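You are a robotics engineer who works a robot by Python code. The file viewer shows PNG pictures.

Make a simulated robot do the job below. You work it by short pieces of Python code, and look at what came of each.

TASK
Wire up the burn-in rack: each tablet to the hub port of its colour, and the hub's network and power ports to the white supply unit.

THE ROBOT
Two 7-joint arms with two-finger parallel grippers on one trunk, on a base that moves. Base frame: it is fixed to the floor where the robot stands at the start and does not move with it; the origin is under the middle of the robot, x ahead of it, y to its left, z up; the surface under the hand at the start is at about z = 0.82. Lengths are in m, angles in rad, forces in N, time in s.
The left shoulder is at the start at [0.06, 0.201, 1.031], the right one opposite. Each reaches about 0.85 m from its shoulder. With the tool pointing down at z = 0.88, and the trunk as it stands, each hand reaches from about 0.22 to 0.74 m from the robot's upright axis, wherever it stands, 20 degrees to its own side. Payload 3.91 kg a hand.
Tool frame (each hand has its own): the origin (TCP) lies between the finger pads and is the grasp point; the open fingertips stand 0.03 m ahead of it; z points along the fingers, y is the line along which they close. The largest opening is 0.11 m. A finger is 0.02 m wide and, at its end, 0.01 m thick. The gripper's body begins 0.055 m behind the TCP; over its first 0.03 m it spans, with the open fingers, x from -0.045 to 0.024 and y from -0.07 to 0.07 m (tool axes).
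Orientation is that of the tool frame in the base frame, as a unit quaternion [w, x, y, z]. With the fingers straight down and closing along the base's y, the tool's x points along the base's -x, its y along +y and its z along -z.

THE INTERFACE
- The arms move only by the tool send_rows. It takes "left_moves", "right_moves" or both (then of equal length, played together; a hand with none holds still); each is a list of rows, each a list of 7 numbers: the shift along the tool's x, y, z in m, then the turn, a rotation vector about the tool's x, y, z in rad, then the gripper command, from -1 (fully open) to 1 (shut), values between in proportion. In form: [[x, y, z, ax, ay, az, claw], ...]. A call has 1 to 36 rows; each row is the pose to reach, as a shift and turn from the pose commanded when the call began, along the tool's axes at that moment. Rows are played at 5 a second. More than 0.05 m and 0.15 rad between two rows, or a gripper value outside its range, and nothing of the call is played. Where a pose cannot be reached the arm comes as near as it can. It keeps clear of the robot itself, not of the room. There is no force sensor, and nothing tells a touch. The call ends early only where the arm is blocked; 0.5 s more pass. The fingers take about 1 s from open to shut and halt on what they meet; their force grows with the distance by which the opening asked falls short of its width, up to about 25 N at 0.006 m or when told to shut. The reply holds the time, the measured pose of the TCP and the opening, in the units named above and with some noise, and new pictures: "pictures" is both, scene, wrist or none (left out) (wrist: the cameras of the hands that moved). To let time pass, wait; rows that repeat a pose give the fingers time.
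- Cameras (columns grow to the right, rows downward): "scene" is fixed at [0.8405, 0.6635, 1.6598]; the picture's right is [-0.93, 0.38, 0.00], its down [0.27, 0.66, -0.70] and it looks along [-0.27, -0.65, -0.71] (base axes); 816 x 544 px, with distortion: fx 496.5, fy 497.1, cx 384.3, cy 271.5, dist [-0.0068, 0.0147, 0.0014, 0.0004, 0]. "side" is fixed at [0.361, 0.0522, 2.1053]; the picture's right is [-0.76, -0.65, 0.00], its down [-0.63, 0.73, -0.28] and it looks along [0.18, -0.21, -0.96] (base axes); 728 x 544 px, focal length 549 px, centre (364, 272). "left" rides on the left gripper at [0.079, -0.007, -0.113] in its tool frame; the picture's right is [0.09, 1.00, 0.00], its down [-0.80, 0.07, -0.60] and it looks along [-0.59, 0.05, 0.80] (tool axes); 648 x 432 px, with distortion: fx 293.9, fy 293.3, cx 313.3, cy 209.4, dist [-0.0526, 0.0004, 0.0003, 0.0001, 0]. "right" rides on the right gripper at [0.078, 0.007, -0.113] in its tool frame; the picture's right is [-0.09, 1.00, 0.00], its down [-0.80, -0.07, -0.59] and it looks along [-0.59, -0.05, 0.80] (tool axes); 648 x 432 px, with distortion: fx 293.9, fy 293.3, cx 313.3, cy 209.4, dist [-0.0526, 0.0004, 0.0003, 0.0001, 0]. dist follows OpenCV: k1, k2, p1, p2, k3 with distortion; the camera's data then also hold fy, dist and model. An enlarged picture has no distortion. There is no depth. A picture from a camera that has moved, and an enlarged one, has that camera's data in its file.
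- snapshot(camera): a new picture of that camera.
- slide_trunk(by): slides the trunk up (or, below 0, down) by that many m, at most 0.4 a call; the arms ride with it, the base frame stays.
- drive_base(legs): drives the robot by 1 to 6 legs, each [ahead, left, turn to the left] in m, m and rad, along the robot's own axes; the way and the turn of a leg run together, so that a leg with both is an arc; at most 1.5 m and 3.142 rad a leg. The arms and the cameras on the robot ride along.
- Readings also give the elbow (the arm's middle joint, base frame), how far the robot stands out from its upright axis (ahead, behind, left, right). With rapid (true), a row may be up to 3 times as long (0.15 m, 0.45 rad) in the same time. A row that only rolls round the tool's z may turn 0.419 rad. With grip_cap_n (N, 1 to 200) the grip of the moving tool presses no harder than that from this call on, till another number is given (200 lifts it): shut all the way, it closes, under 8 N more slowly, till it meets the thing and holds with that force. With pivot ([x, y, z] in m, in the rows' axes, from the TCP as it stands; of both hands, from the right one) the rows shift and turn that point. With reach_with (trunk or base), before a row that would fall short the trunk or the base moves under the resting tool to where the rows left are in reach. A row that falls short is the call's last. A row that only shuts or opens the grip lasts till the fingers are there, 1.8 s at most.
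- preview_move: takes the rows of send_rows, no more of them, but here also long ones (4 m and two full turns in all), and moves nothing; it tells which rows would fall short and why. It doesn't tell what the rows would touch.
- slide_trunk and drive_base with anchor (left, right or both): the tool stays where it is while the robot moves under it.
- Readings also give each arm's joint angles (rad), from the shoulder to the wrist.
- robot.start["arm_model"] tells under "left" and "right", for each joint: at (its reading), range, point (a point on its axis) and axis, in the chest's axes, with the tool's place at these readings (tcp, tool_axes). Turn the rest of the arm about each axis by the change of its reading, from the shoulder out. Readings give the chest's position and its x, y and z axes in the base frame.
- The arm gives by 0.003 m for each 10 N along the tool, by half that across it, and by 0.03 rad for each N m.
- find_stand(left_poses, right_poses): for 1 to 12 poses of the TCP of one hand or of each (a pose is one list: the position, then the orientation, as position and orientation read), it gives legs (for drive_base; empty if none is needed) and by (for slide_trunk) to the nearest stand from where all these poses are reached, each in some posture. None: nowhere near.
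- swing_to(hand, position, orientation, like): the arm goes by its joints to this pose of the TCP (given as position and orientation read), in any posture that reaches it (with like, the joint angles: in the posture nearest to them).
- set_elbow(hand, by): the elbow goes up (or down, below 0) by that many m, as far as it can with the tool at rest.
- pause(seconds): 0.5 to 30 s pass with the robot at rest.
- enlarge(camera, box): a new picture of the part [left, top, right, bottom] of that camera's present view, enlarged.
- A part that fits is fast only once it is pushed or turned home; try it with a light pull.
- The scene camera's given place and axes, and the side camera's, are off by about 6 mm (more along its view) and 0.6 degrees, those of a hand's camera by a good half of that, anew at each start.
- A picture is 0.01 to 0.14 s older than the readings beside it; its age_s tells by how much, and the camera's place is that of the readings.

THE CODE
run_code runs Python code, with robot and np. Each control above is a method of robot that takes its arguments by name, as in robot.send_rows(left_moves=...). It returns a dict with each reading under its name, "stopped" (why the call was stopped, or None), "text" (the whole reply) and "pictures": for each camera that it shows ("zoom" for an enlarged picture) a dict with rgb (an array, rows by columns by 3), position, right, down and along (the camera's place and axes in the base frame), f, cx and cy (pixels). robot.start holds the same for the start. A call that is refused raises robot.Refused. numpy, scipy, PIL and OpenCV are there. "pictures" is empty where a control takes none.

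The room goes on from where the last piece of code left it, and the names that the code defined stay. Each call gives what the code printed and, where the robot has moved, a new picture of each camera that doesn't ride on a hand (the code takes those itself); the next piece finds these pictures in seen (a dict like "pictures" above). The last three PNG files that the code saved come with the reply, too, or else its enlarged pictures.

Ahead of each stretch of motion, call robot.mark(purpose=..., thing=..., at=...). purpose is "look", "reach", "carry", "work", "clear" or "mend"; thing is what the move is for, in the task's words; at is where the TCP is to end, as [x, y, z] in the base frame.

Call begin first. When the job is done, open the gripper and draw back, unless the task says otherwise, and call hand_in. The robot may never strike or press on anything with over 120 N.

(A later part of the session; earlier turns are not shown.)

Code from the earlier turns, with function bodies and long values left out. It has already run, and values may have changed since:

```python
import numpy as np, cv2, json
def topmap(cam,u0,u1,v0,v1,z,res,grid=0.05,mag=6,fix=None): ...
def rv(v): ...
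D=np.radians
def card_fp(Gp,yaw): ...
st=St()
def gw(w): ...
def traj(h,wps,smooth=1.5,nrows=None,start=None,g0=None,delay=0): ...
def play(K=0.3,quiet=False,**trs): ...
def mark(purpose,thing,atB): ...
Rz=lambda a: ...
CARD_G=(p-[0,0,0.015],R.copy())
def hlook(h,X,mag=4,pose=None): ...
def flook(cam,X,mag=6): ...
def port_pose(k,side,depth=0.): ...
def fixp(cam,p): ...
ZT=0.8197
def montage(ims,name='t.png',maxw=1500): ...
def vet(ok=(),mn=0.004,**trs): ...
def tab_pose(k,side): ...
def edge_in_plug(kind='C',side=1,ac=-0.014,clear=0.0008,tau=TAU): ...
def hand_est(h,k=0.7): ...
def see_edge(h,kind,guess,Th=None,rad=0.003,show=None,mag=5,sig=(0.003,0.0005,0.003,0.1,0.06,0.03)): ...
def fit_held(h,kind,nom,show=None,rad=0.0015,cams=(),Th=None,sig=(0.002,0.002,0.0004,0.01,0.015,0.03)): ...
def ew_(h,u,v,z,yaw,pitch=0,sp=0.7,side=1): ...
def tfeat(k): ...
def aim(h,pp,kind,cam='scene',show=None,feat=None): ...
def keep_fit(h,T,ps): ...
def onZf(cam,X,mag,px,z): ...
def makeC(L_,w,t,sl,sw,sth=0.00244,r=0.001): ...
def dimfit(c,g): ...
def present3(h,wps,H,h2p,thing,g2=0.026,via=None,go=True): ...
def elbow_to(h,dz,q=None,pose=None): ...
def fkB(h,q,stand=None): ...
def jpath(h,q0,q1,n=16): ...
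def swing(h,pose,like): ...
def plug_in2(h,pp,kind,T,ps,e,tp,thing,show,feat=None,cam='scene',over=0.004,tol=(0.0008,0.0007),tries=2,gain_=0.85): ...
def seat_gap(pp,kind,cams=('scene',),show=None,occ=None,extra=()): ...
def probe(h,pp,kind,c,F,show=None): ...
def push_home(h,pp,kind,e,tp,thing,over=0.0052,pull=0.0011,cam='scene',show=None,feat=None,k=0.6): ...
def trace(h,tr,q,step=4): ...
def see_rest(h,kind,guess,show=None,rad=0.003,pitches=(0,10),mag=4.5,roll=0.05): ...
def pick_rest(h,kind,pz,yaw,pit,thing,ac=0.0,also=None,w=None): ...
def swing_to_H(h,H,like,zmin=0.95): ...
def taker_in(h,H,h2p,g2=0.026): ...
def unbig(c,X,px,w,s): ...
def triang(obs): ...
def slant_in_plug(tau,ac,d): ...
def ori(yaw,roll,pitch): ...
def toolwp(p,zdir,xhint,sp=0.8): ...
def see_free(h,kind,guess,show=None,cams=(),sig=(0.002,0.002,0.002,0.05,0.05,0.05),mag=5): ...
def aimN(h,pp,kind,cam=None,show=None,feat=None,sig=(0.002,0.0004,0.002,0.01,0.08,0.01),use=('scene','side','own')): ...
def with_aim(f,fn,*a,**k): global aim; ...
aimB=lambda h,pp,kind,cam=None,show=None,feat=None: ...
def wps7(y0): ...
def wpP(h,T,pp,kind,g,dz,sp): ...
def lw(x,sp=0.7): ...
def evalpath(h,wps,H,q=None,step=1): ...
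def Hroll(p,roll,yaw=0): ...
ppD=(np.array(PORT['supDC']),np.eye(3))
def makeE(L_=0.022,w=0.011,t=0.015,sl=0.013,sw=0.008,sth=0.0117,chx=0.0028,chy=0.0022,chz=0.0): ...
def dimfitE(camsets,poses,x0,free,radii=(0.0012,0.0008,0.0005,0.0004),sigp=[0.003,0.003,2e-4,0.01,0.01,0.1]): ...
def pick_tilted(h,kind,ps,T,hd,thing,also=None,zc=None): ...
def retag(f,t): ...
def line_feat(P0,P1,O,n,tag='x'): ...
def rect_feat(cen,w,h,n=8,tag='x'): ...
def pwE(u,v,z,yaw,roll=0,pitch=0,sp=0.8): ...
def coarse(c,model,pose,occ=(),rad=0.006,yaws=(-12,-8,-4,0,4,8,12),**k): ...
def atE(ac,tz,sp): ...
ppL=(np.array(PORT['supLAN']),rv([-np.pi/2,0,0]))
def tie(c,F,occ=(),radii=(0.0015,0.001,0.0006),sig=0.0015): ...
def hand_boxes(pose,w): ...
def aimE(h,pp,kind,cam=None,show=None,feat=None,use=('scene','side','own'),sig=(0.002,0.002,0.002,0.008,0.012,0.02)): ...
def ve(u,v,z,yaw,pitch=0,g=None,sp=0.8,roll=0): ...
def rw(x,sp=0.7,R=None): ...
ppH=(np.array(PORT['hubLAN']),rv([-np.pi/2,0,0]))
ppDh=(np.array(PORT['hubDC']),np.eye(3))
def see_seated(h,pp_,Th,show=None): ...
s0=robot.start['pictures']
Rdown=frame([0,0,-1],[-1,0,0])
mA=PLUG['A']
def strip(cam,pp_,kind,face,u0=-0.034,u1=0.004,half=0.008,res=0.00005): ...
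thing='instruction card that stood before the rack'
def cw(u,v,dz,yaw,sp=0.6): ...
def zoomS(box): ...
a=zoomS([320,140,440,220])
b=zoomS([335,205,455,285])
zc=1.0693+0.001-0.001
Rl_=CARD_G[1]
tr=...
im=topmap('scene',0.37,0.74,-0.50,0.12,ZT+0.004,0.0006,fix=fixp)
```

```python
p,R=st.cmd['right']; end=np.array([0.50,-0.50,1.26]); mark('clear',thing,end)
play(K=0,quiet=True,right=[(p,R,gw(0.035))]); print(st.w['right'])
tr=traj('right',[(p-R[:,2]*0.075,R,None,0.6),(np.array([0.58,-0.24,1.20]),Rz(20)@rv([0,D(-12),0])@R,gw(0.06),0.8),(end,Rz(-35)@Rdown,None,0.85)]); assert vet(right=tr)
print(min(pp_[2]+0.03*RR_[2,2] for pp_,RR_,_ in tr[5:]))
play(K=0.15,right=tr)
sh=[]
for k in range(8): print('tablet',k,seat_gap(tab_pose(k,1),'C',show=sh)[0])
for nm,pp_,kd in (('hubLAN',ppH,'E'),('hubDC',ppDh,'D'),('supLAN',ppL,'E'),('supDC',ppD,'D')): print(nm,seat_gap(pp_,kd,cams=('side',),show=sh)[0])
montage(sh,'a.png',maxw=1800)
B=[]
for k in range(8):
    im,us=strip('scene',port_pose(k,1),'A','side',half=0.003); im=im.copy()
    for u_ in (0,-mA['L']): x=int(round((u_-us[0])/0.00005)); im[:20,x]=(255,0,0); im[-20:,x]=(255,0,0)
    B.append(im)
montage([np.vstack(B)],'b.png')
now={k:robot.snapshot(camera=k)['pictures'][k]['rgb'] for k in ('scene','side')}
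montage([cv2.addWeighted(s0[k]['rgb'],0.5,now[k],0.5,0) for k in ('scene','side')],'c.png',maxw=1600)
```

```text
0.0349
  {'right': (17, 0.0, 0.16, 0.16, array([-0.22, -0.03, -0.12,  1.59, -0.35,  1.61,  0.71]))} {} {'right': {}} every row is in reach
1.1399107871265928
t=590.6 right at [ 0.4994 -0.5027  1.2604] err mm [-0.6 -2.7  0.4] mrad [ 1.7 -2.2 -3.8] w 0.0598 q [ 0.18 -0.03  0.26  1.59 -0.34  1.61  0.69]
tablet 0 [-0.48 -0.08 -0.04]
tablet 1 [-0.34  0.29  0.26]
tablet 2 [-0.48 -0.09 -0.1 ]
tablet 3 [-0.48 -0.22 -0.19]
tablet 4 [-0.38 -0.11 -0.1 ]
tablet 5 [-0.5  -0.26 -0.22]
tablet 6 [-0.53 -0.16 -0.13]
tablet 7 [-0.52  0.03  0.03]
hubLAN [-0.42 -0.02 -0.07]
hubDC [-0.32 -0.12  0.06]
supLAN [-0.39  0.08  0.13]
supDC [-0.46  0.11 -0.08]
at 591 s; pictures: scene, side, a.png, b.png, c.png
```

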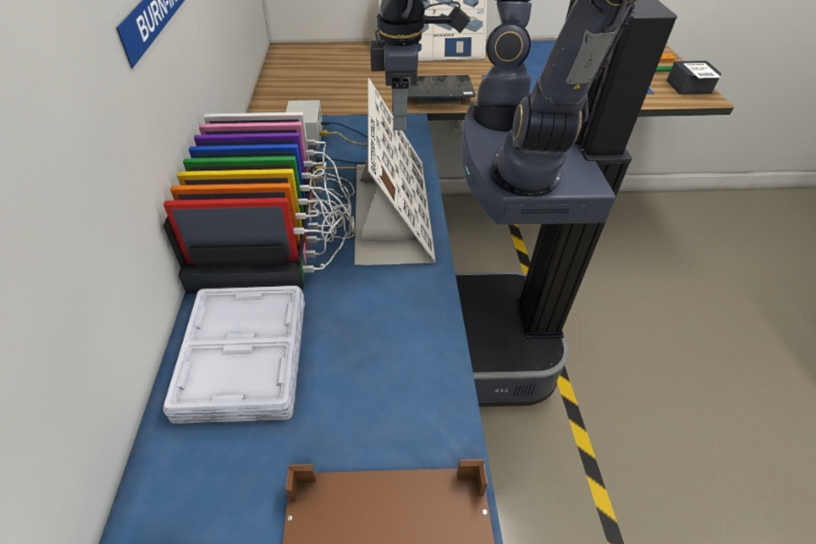

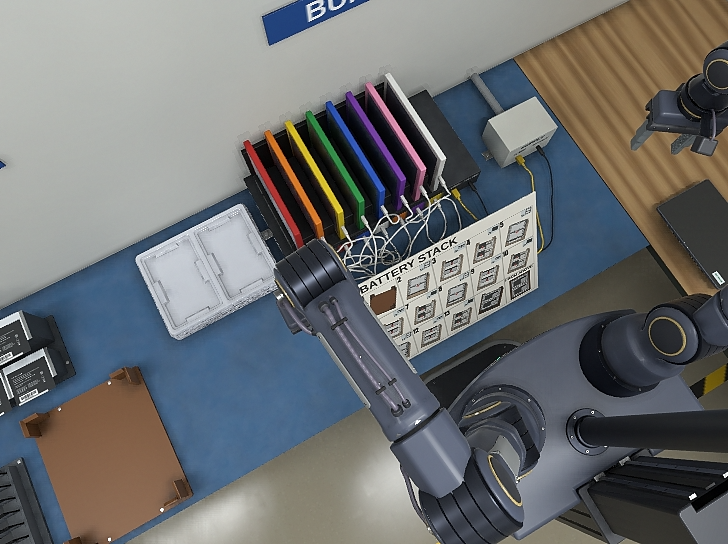

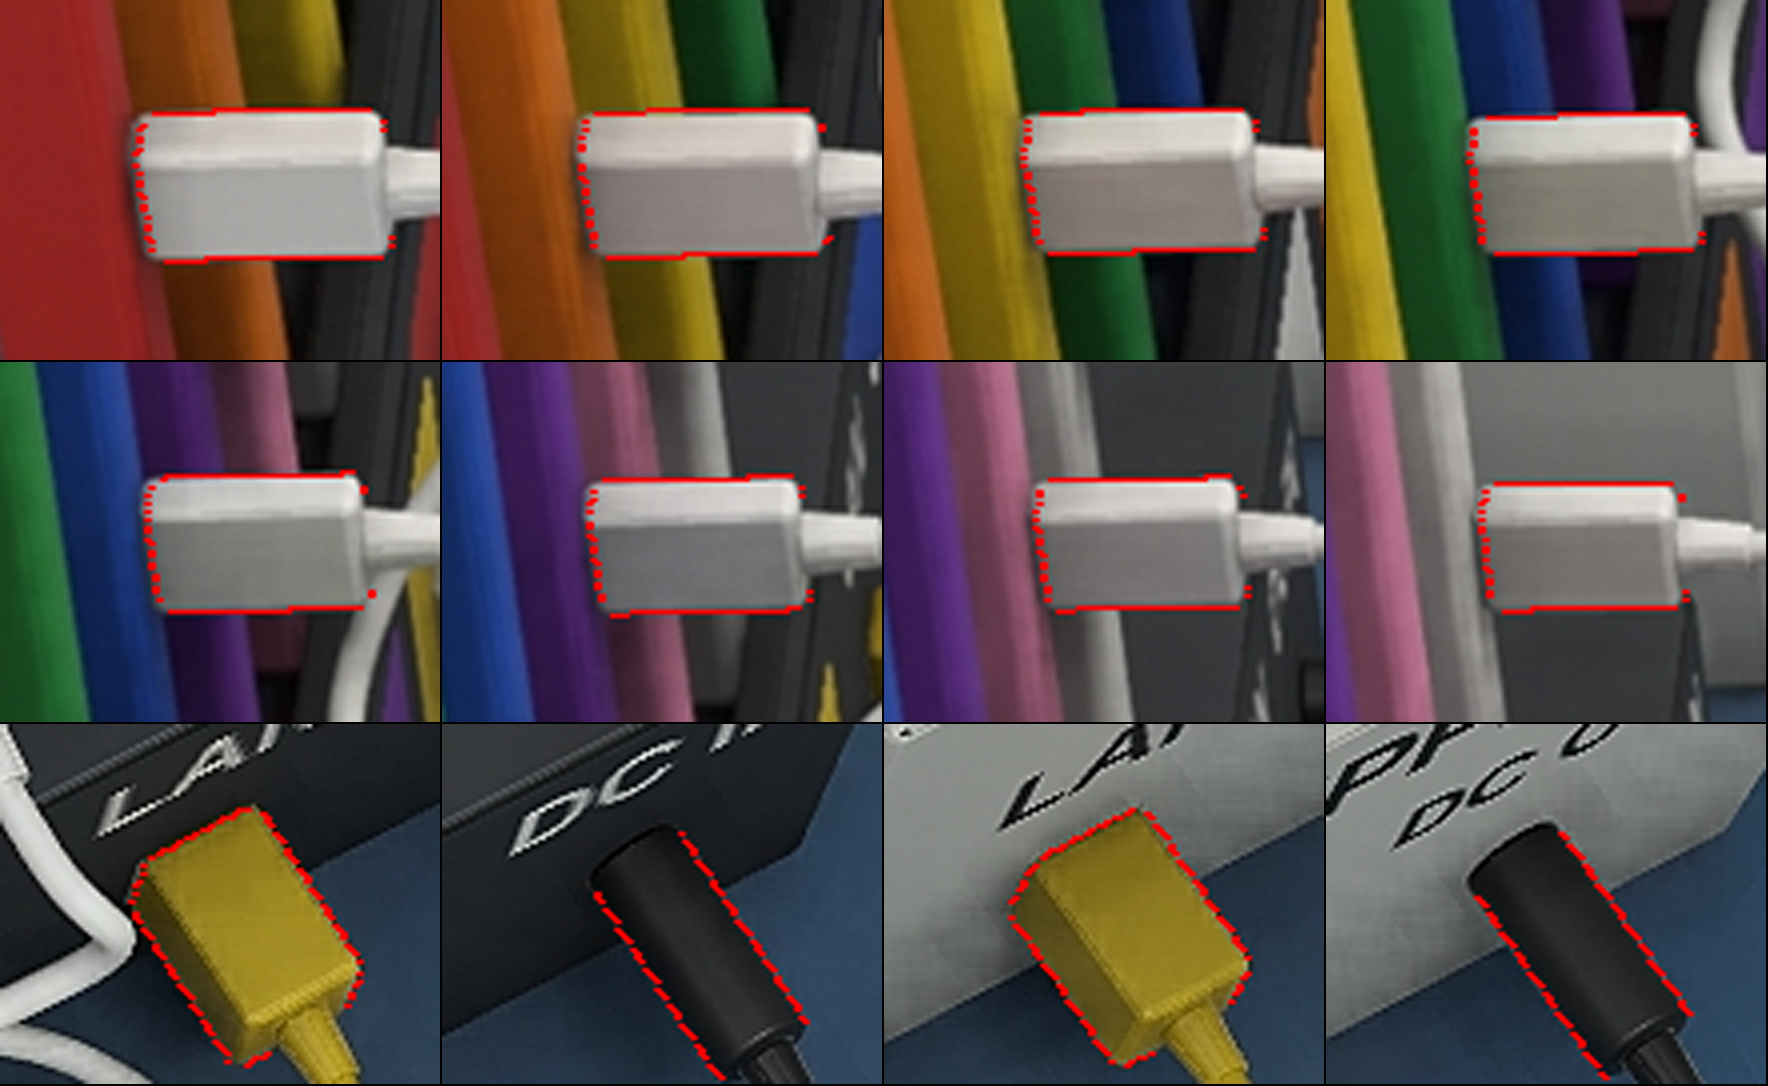

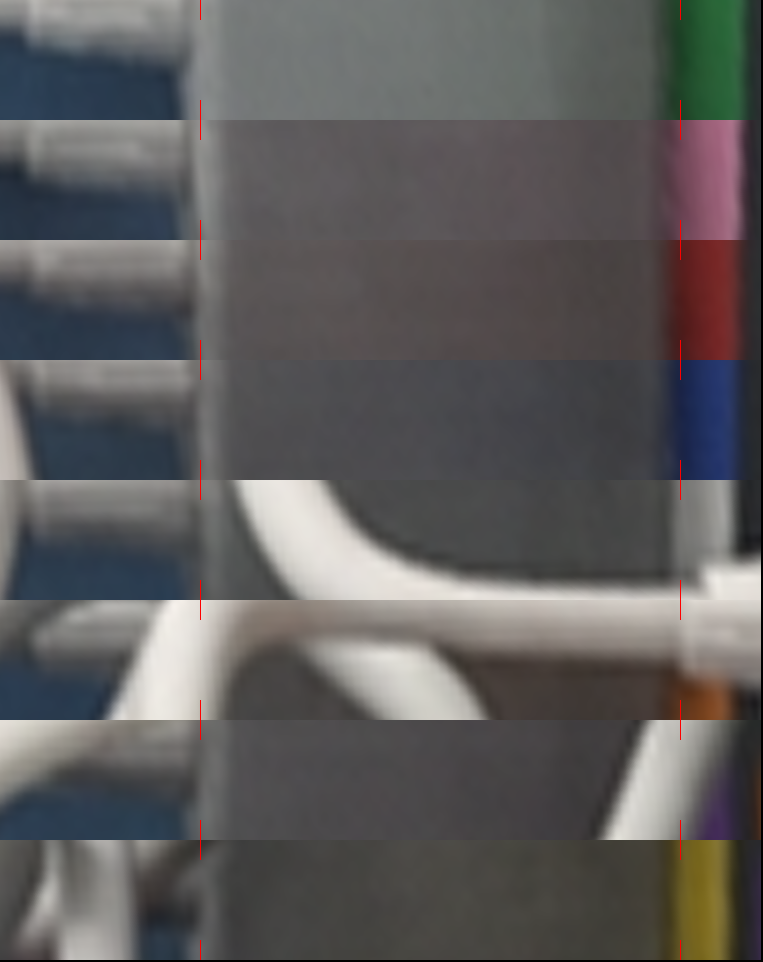

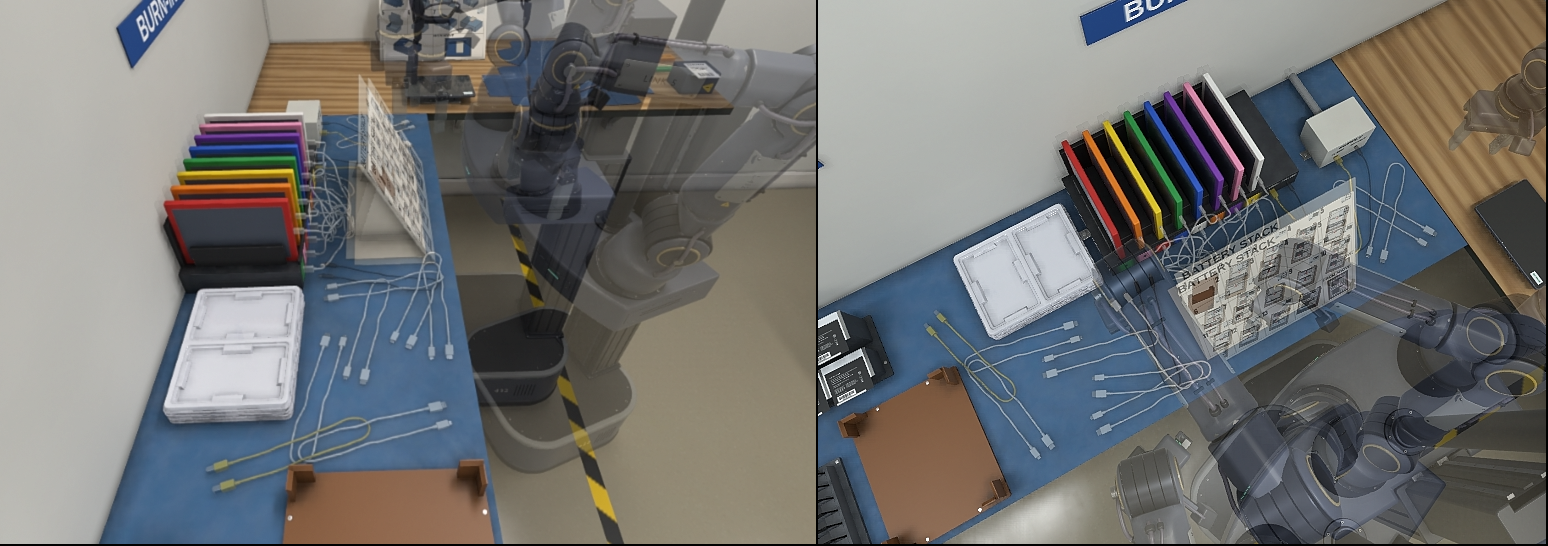

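```python
import os,glob
from PIL import Image
fs=sorted(glob.glob('**/*zoom*.png',recursive=True),key=os.path.getmtime); print(os.getcwd(),len(fs),fs[-3:])
if fs: print(Image.open(fs[-1]).info)
def sharp(im,s):
    im=cv2.resize(im,None,fx=s,fy=s,interpolation=cv2.INTER_LANCZOS4).astype(np.float32); return np.clip((im-110)*1.7+90,0,255).astype(np.uint8)
c=flook('scene',[0.66,-0.02,0.865],6); montage([sharp(c['rgb'],2.2)],'a.png',maxw=2000)
c=flook('side',[0.66,-0.03,0.865],6); montage([sharp(c['rgb'],2.2)],'b.png',maxw=2000)
montage([hlook('left',[0.66,-0.02,0.865],3)['rgb']],'c.png')
```

```text
/workdir/runs/start0 1434 ['pics/1166_zoom.png', 'pics/1396_zoom.png', 'pics/1578_zoom.png']
{}
at 591 s; pictures: a.png, b.png, c.png
```

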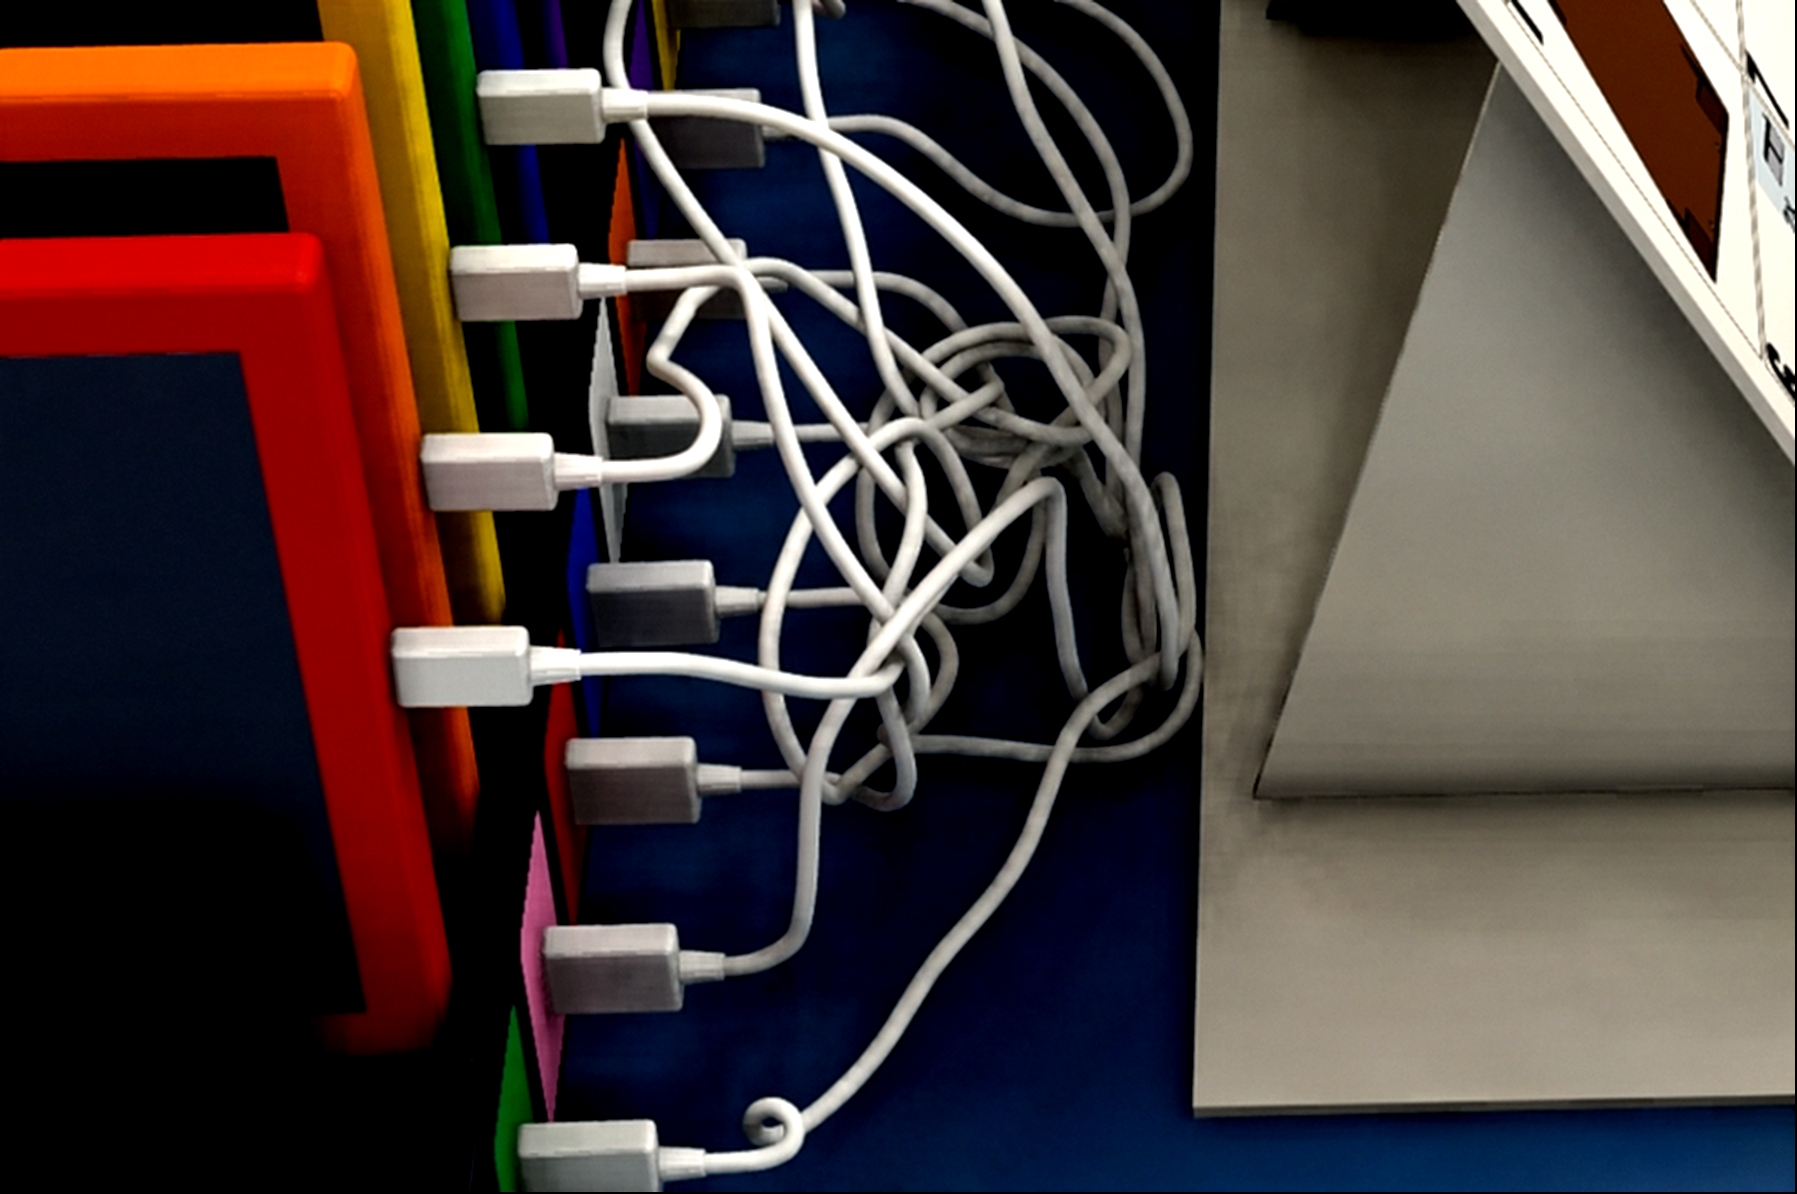

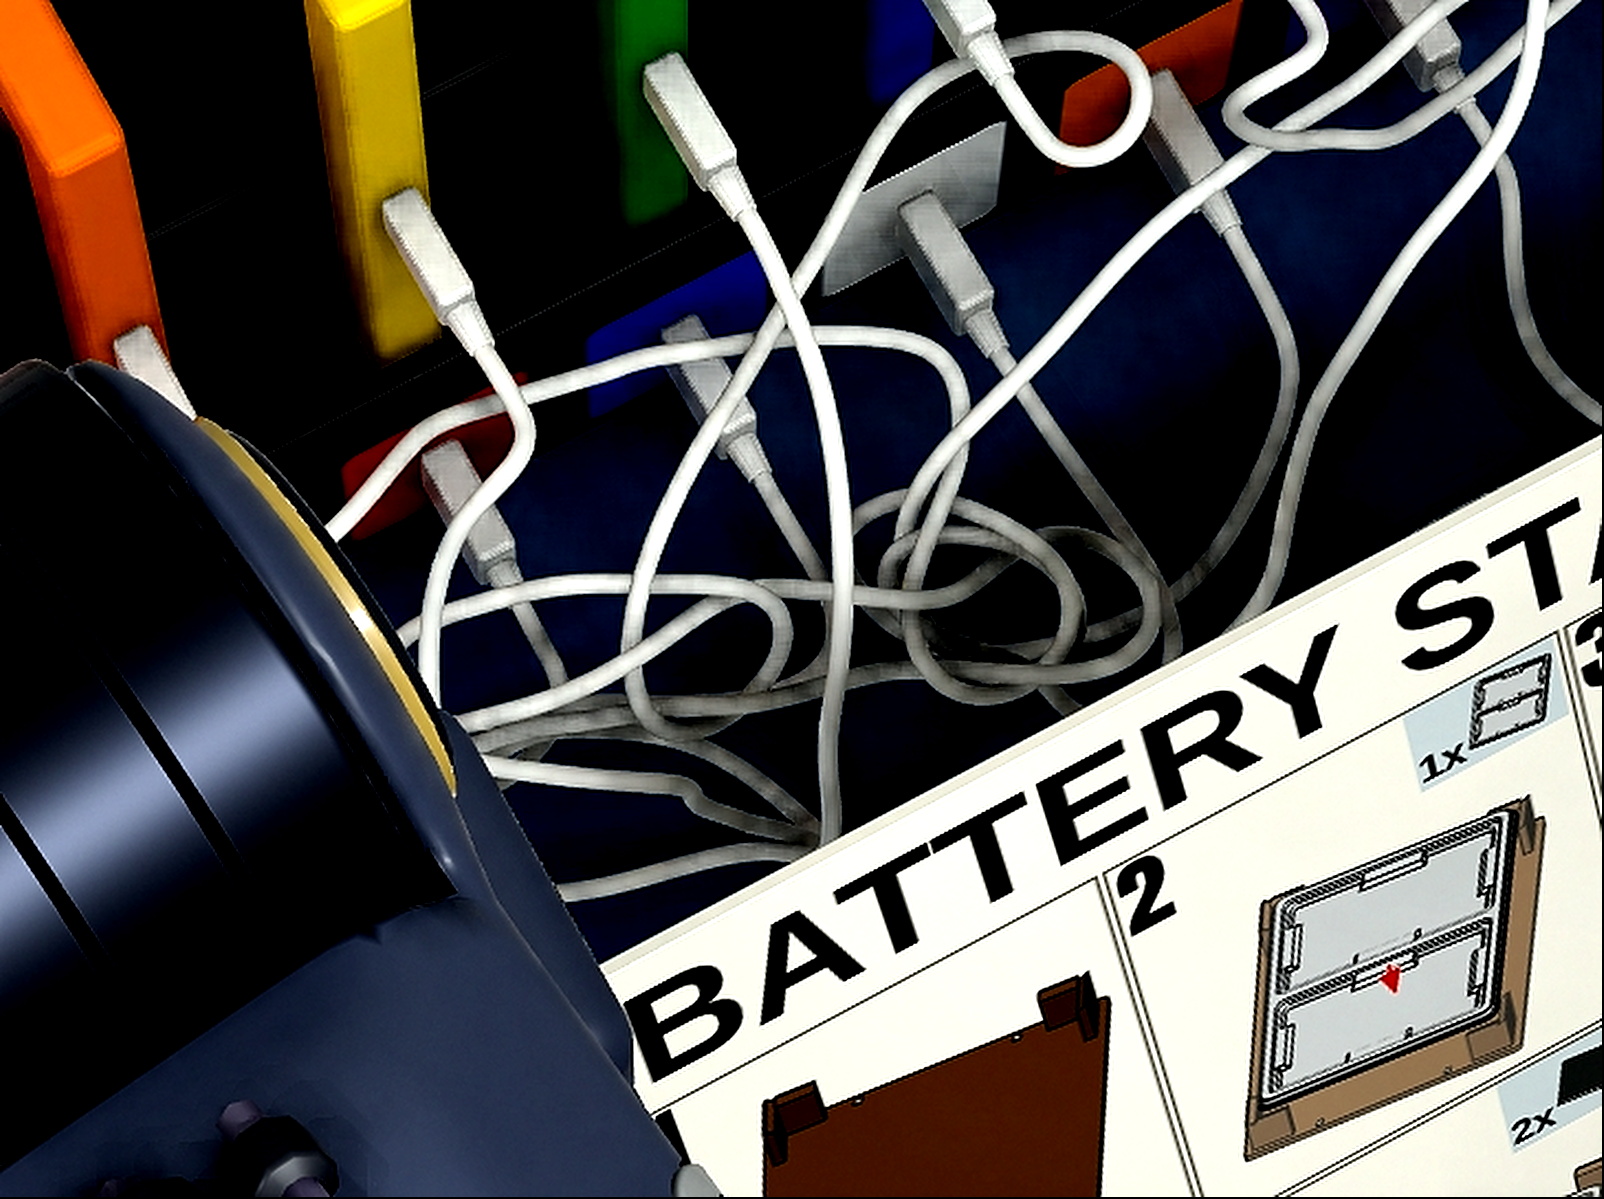

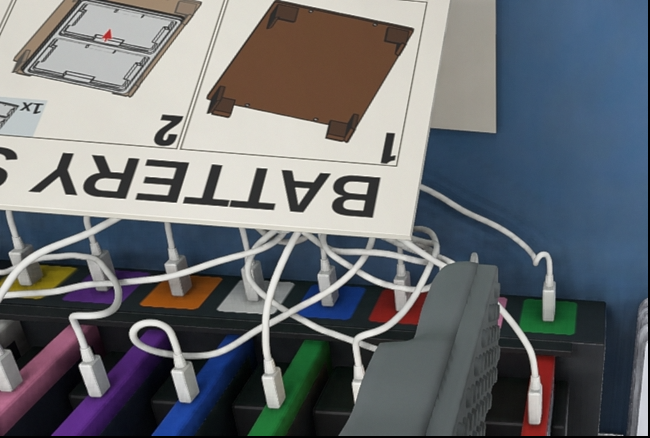

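```python
fs=sorted(glob.glob('pics/*.png'),key=lambda f:int(os.path.basename(f).split('_')[0]) if os.path.basename(f).split('_')[0].isdigit() else -1)
from collections import Counter
print(Counter(os.path.basename(f).split('_',1)[-1] for f in fs).most_common(8))
sd=[f for f in fs if f.endswith('_side.png')]; print(len(sd),[os.path.basename(f).split('_')[0] for f in sd])
```

```text
[('zoom.png', 1437), ('side.png', 210), ('scene.png', 199), ('right.png', 19), ('left.png', 7)]
210 ['000', '001', '018', '047', '049', '057', '060', '062', '083', '089', '094', '100', '105', '121', '131', '133', '139', '150', '159', '171', '177', '183', '189', '202', '209', '217', '218', '229', '232', '238', '246', '263', '273', '292', '309', '310', '323', '331', '344', '356', '368', '374', '379', '383', '388', '392', '399', '404', '416', '422', '431', '432', '444', '456', '479', '501', '513', '519', '556', '566', '588', '592', '596', '602', '613', '632', '656', '670', '677', '691', '707', '717', '722', '748', '756', '774', '780', '797', '813', '831', '838', '842', '850', '870', '878', '884', '890', '899', '905', '918', '950', '955', '959', '964', '970', '984', '990', '1004', '1019', '1025', '1028', '1030', '1037', '1039', '1043', '1047', '1049', '1051', '1055', '1065', '1081', '1100', '1109', '1124', '1149', '1162', '1175', '1183', '1189', '1198', '1216', '1239', '1243', '1248', '1254', '1259', '1268', '1308', '1311', '1324', '1330', '1340', '1348', '1349', '1376', '1379', '1382', '1385', '1394', '1413', '1415', '1432', '1434', '1437', '1445', '1454', '1459', '1468', '1488', '1500', '1501', '1508', '1519', '1522', '1528', '1534', '1555', '1557', '1563', '1569', '1574', '1583', '1593', '1602', '1609', '1616', '1621', '1626', '1636', '1666', '1673', '1683', '1689', '1700', '1708', '1724', '1733',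 '1736', '1739', '1744', '1752', '1760', '1781', '1785', '1794', '1821', '1835', '1841', '1848', '1859', '1868', '1878', '1885', '1897', '1910', '1923', '1938', '1942', '1964', '1977', '2001', '2002', '2015', '2019', '2029', '2033', '2044', '2053', '2078', '2079']
at 591 s; pictures: none, as the robot has not moved
```

```python
def sheet(ids,box=(200,190,480,430),s=1.3,name='t.png',cam='side'):
    ims=[]
    for i in ids:
        im=np.array(Image.open('pics/%s_%s.png'%(i,cam)).convert('RGB'))[box[1]:box[3],box[0]:box[2]]; im=cv2.resize(im,None,fx=s,fy=s,interpolation=cv2.INTER_CUBIC); cv2.putText(im,str(i),(4,16),0,0.6,(255,255,0),2); ims.append(im)
    montage(ims,name,maxw=1900)
ids=[os.path.basename(f).split('_')[0] for f in sd]; sel=[i for i in ids if 850<=int(i)<=1390]
sheet(sel[0:40:2],name='a.png'); sheet(sel[40::1][:20],name='b.png')
```

```text
at 591 s; pictures: a.png, b.png
```

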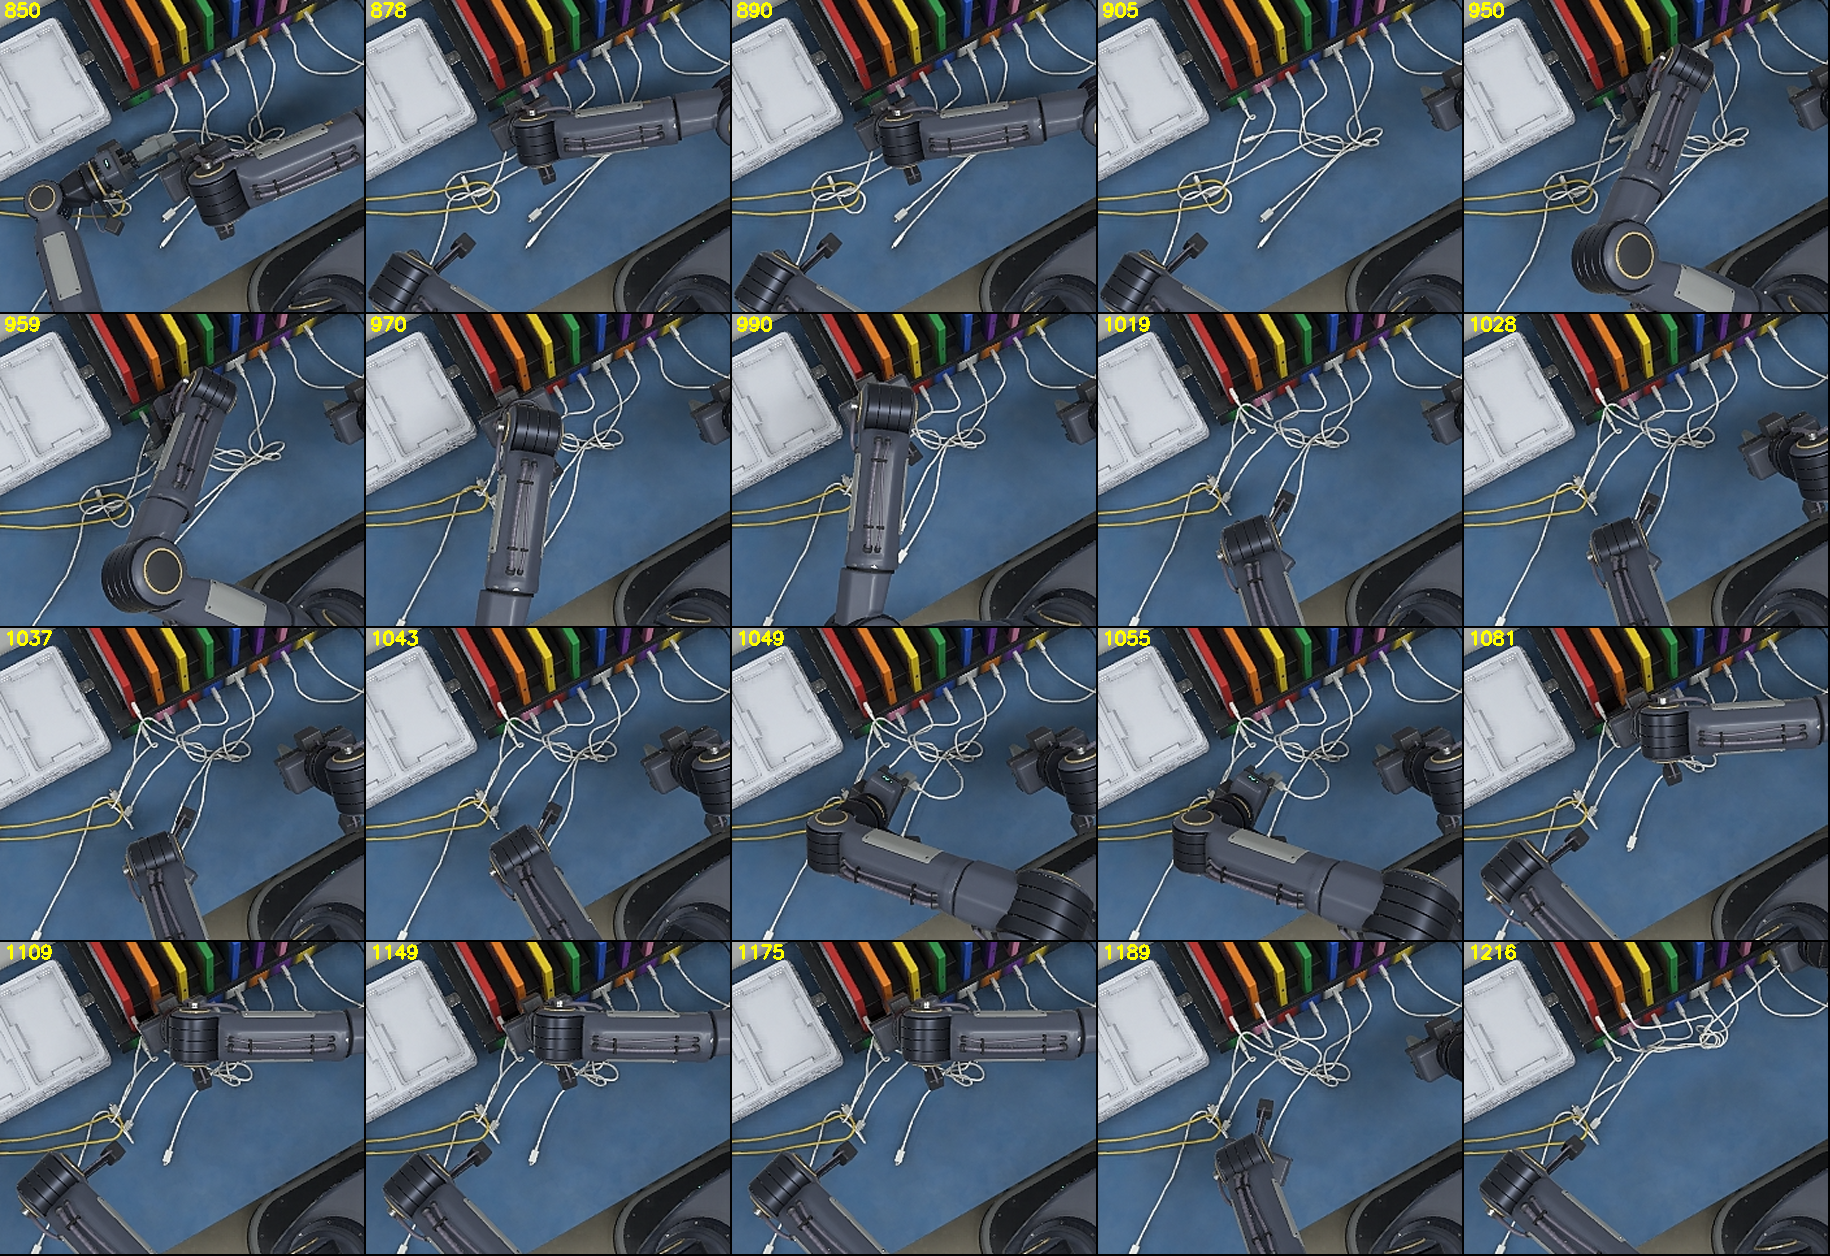

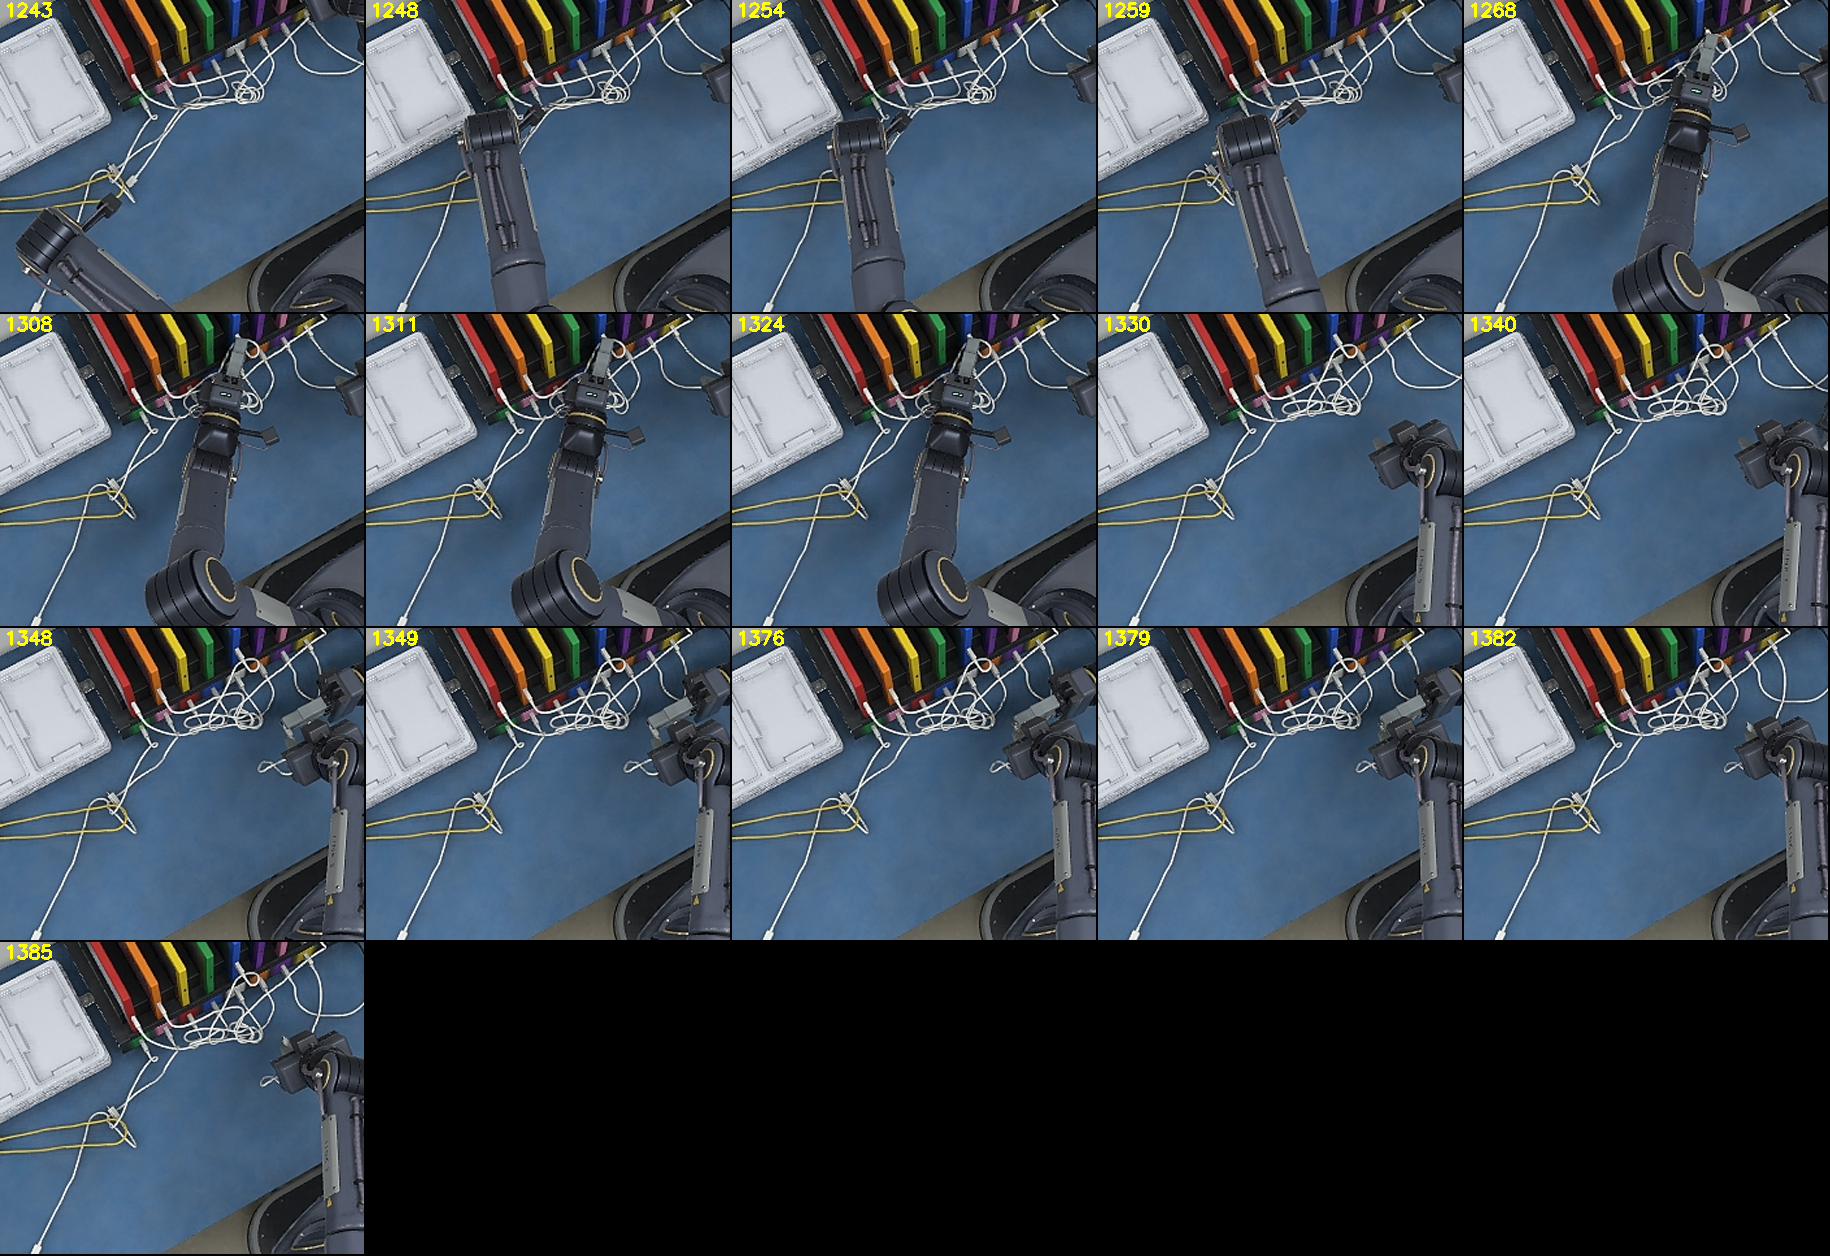

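```python
def ld(i): 
    f=glob.glob('pics/%s_*.png'%i); return np.array(Image.open(f[0]).convert('RGB')) if f else None
ims=[]
for i in range(906,950):
    im=ld(i)
    if im is not None: im=cv2.resize(im,(300,220)); cv2.putText(im,str(i),(4,16),0,0.6,(255,255,0),2); ims.append(im)
montage(ims,'a.png',maxw=1900)
```

```text
at 591 s; pictures: a.png
```

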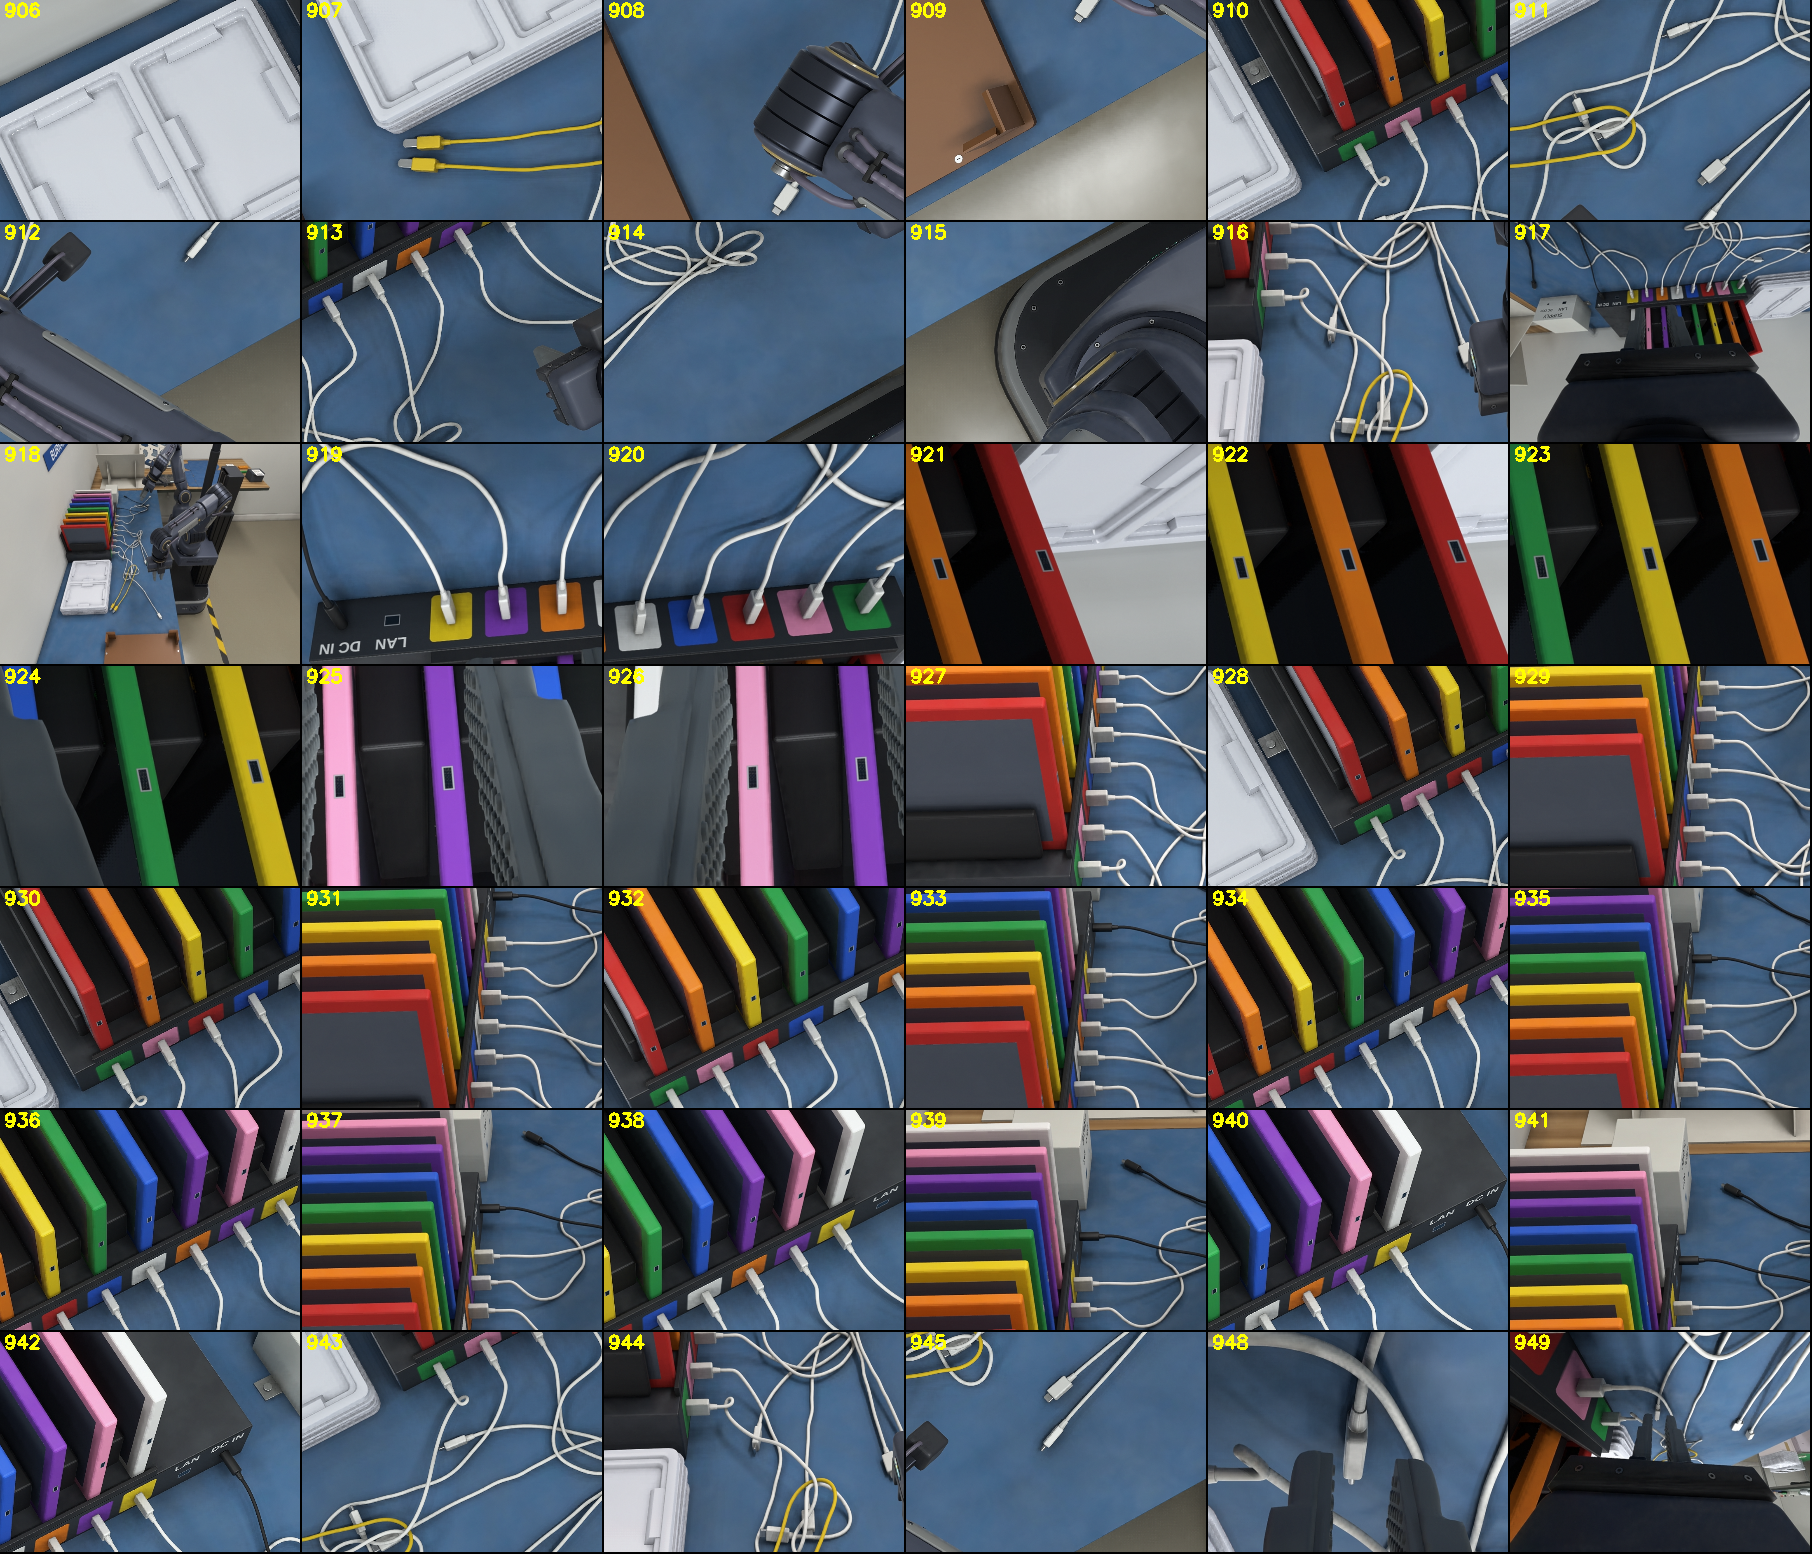

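```python
from PIL import Image
r1 = robot.snapshot(camera="scene")
r2 = robot.snapshot(camera="side")
Image.fromarray(r1["pictures"]["scene"]["rgb"]).resize((1632,1088), Image.LANCZOS).save("final_scene.png")
Image.fromarray(r2["pictures"]["side"]["rgb"]).resize((1456,1088), Image.LANCZOS).save("final_side.png")
print(r2["text"][:1500])
```

```text
taken
at 591 s; pictures: final_scene.png, final_side.png
```

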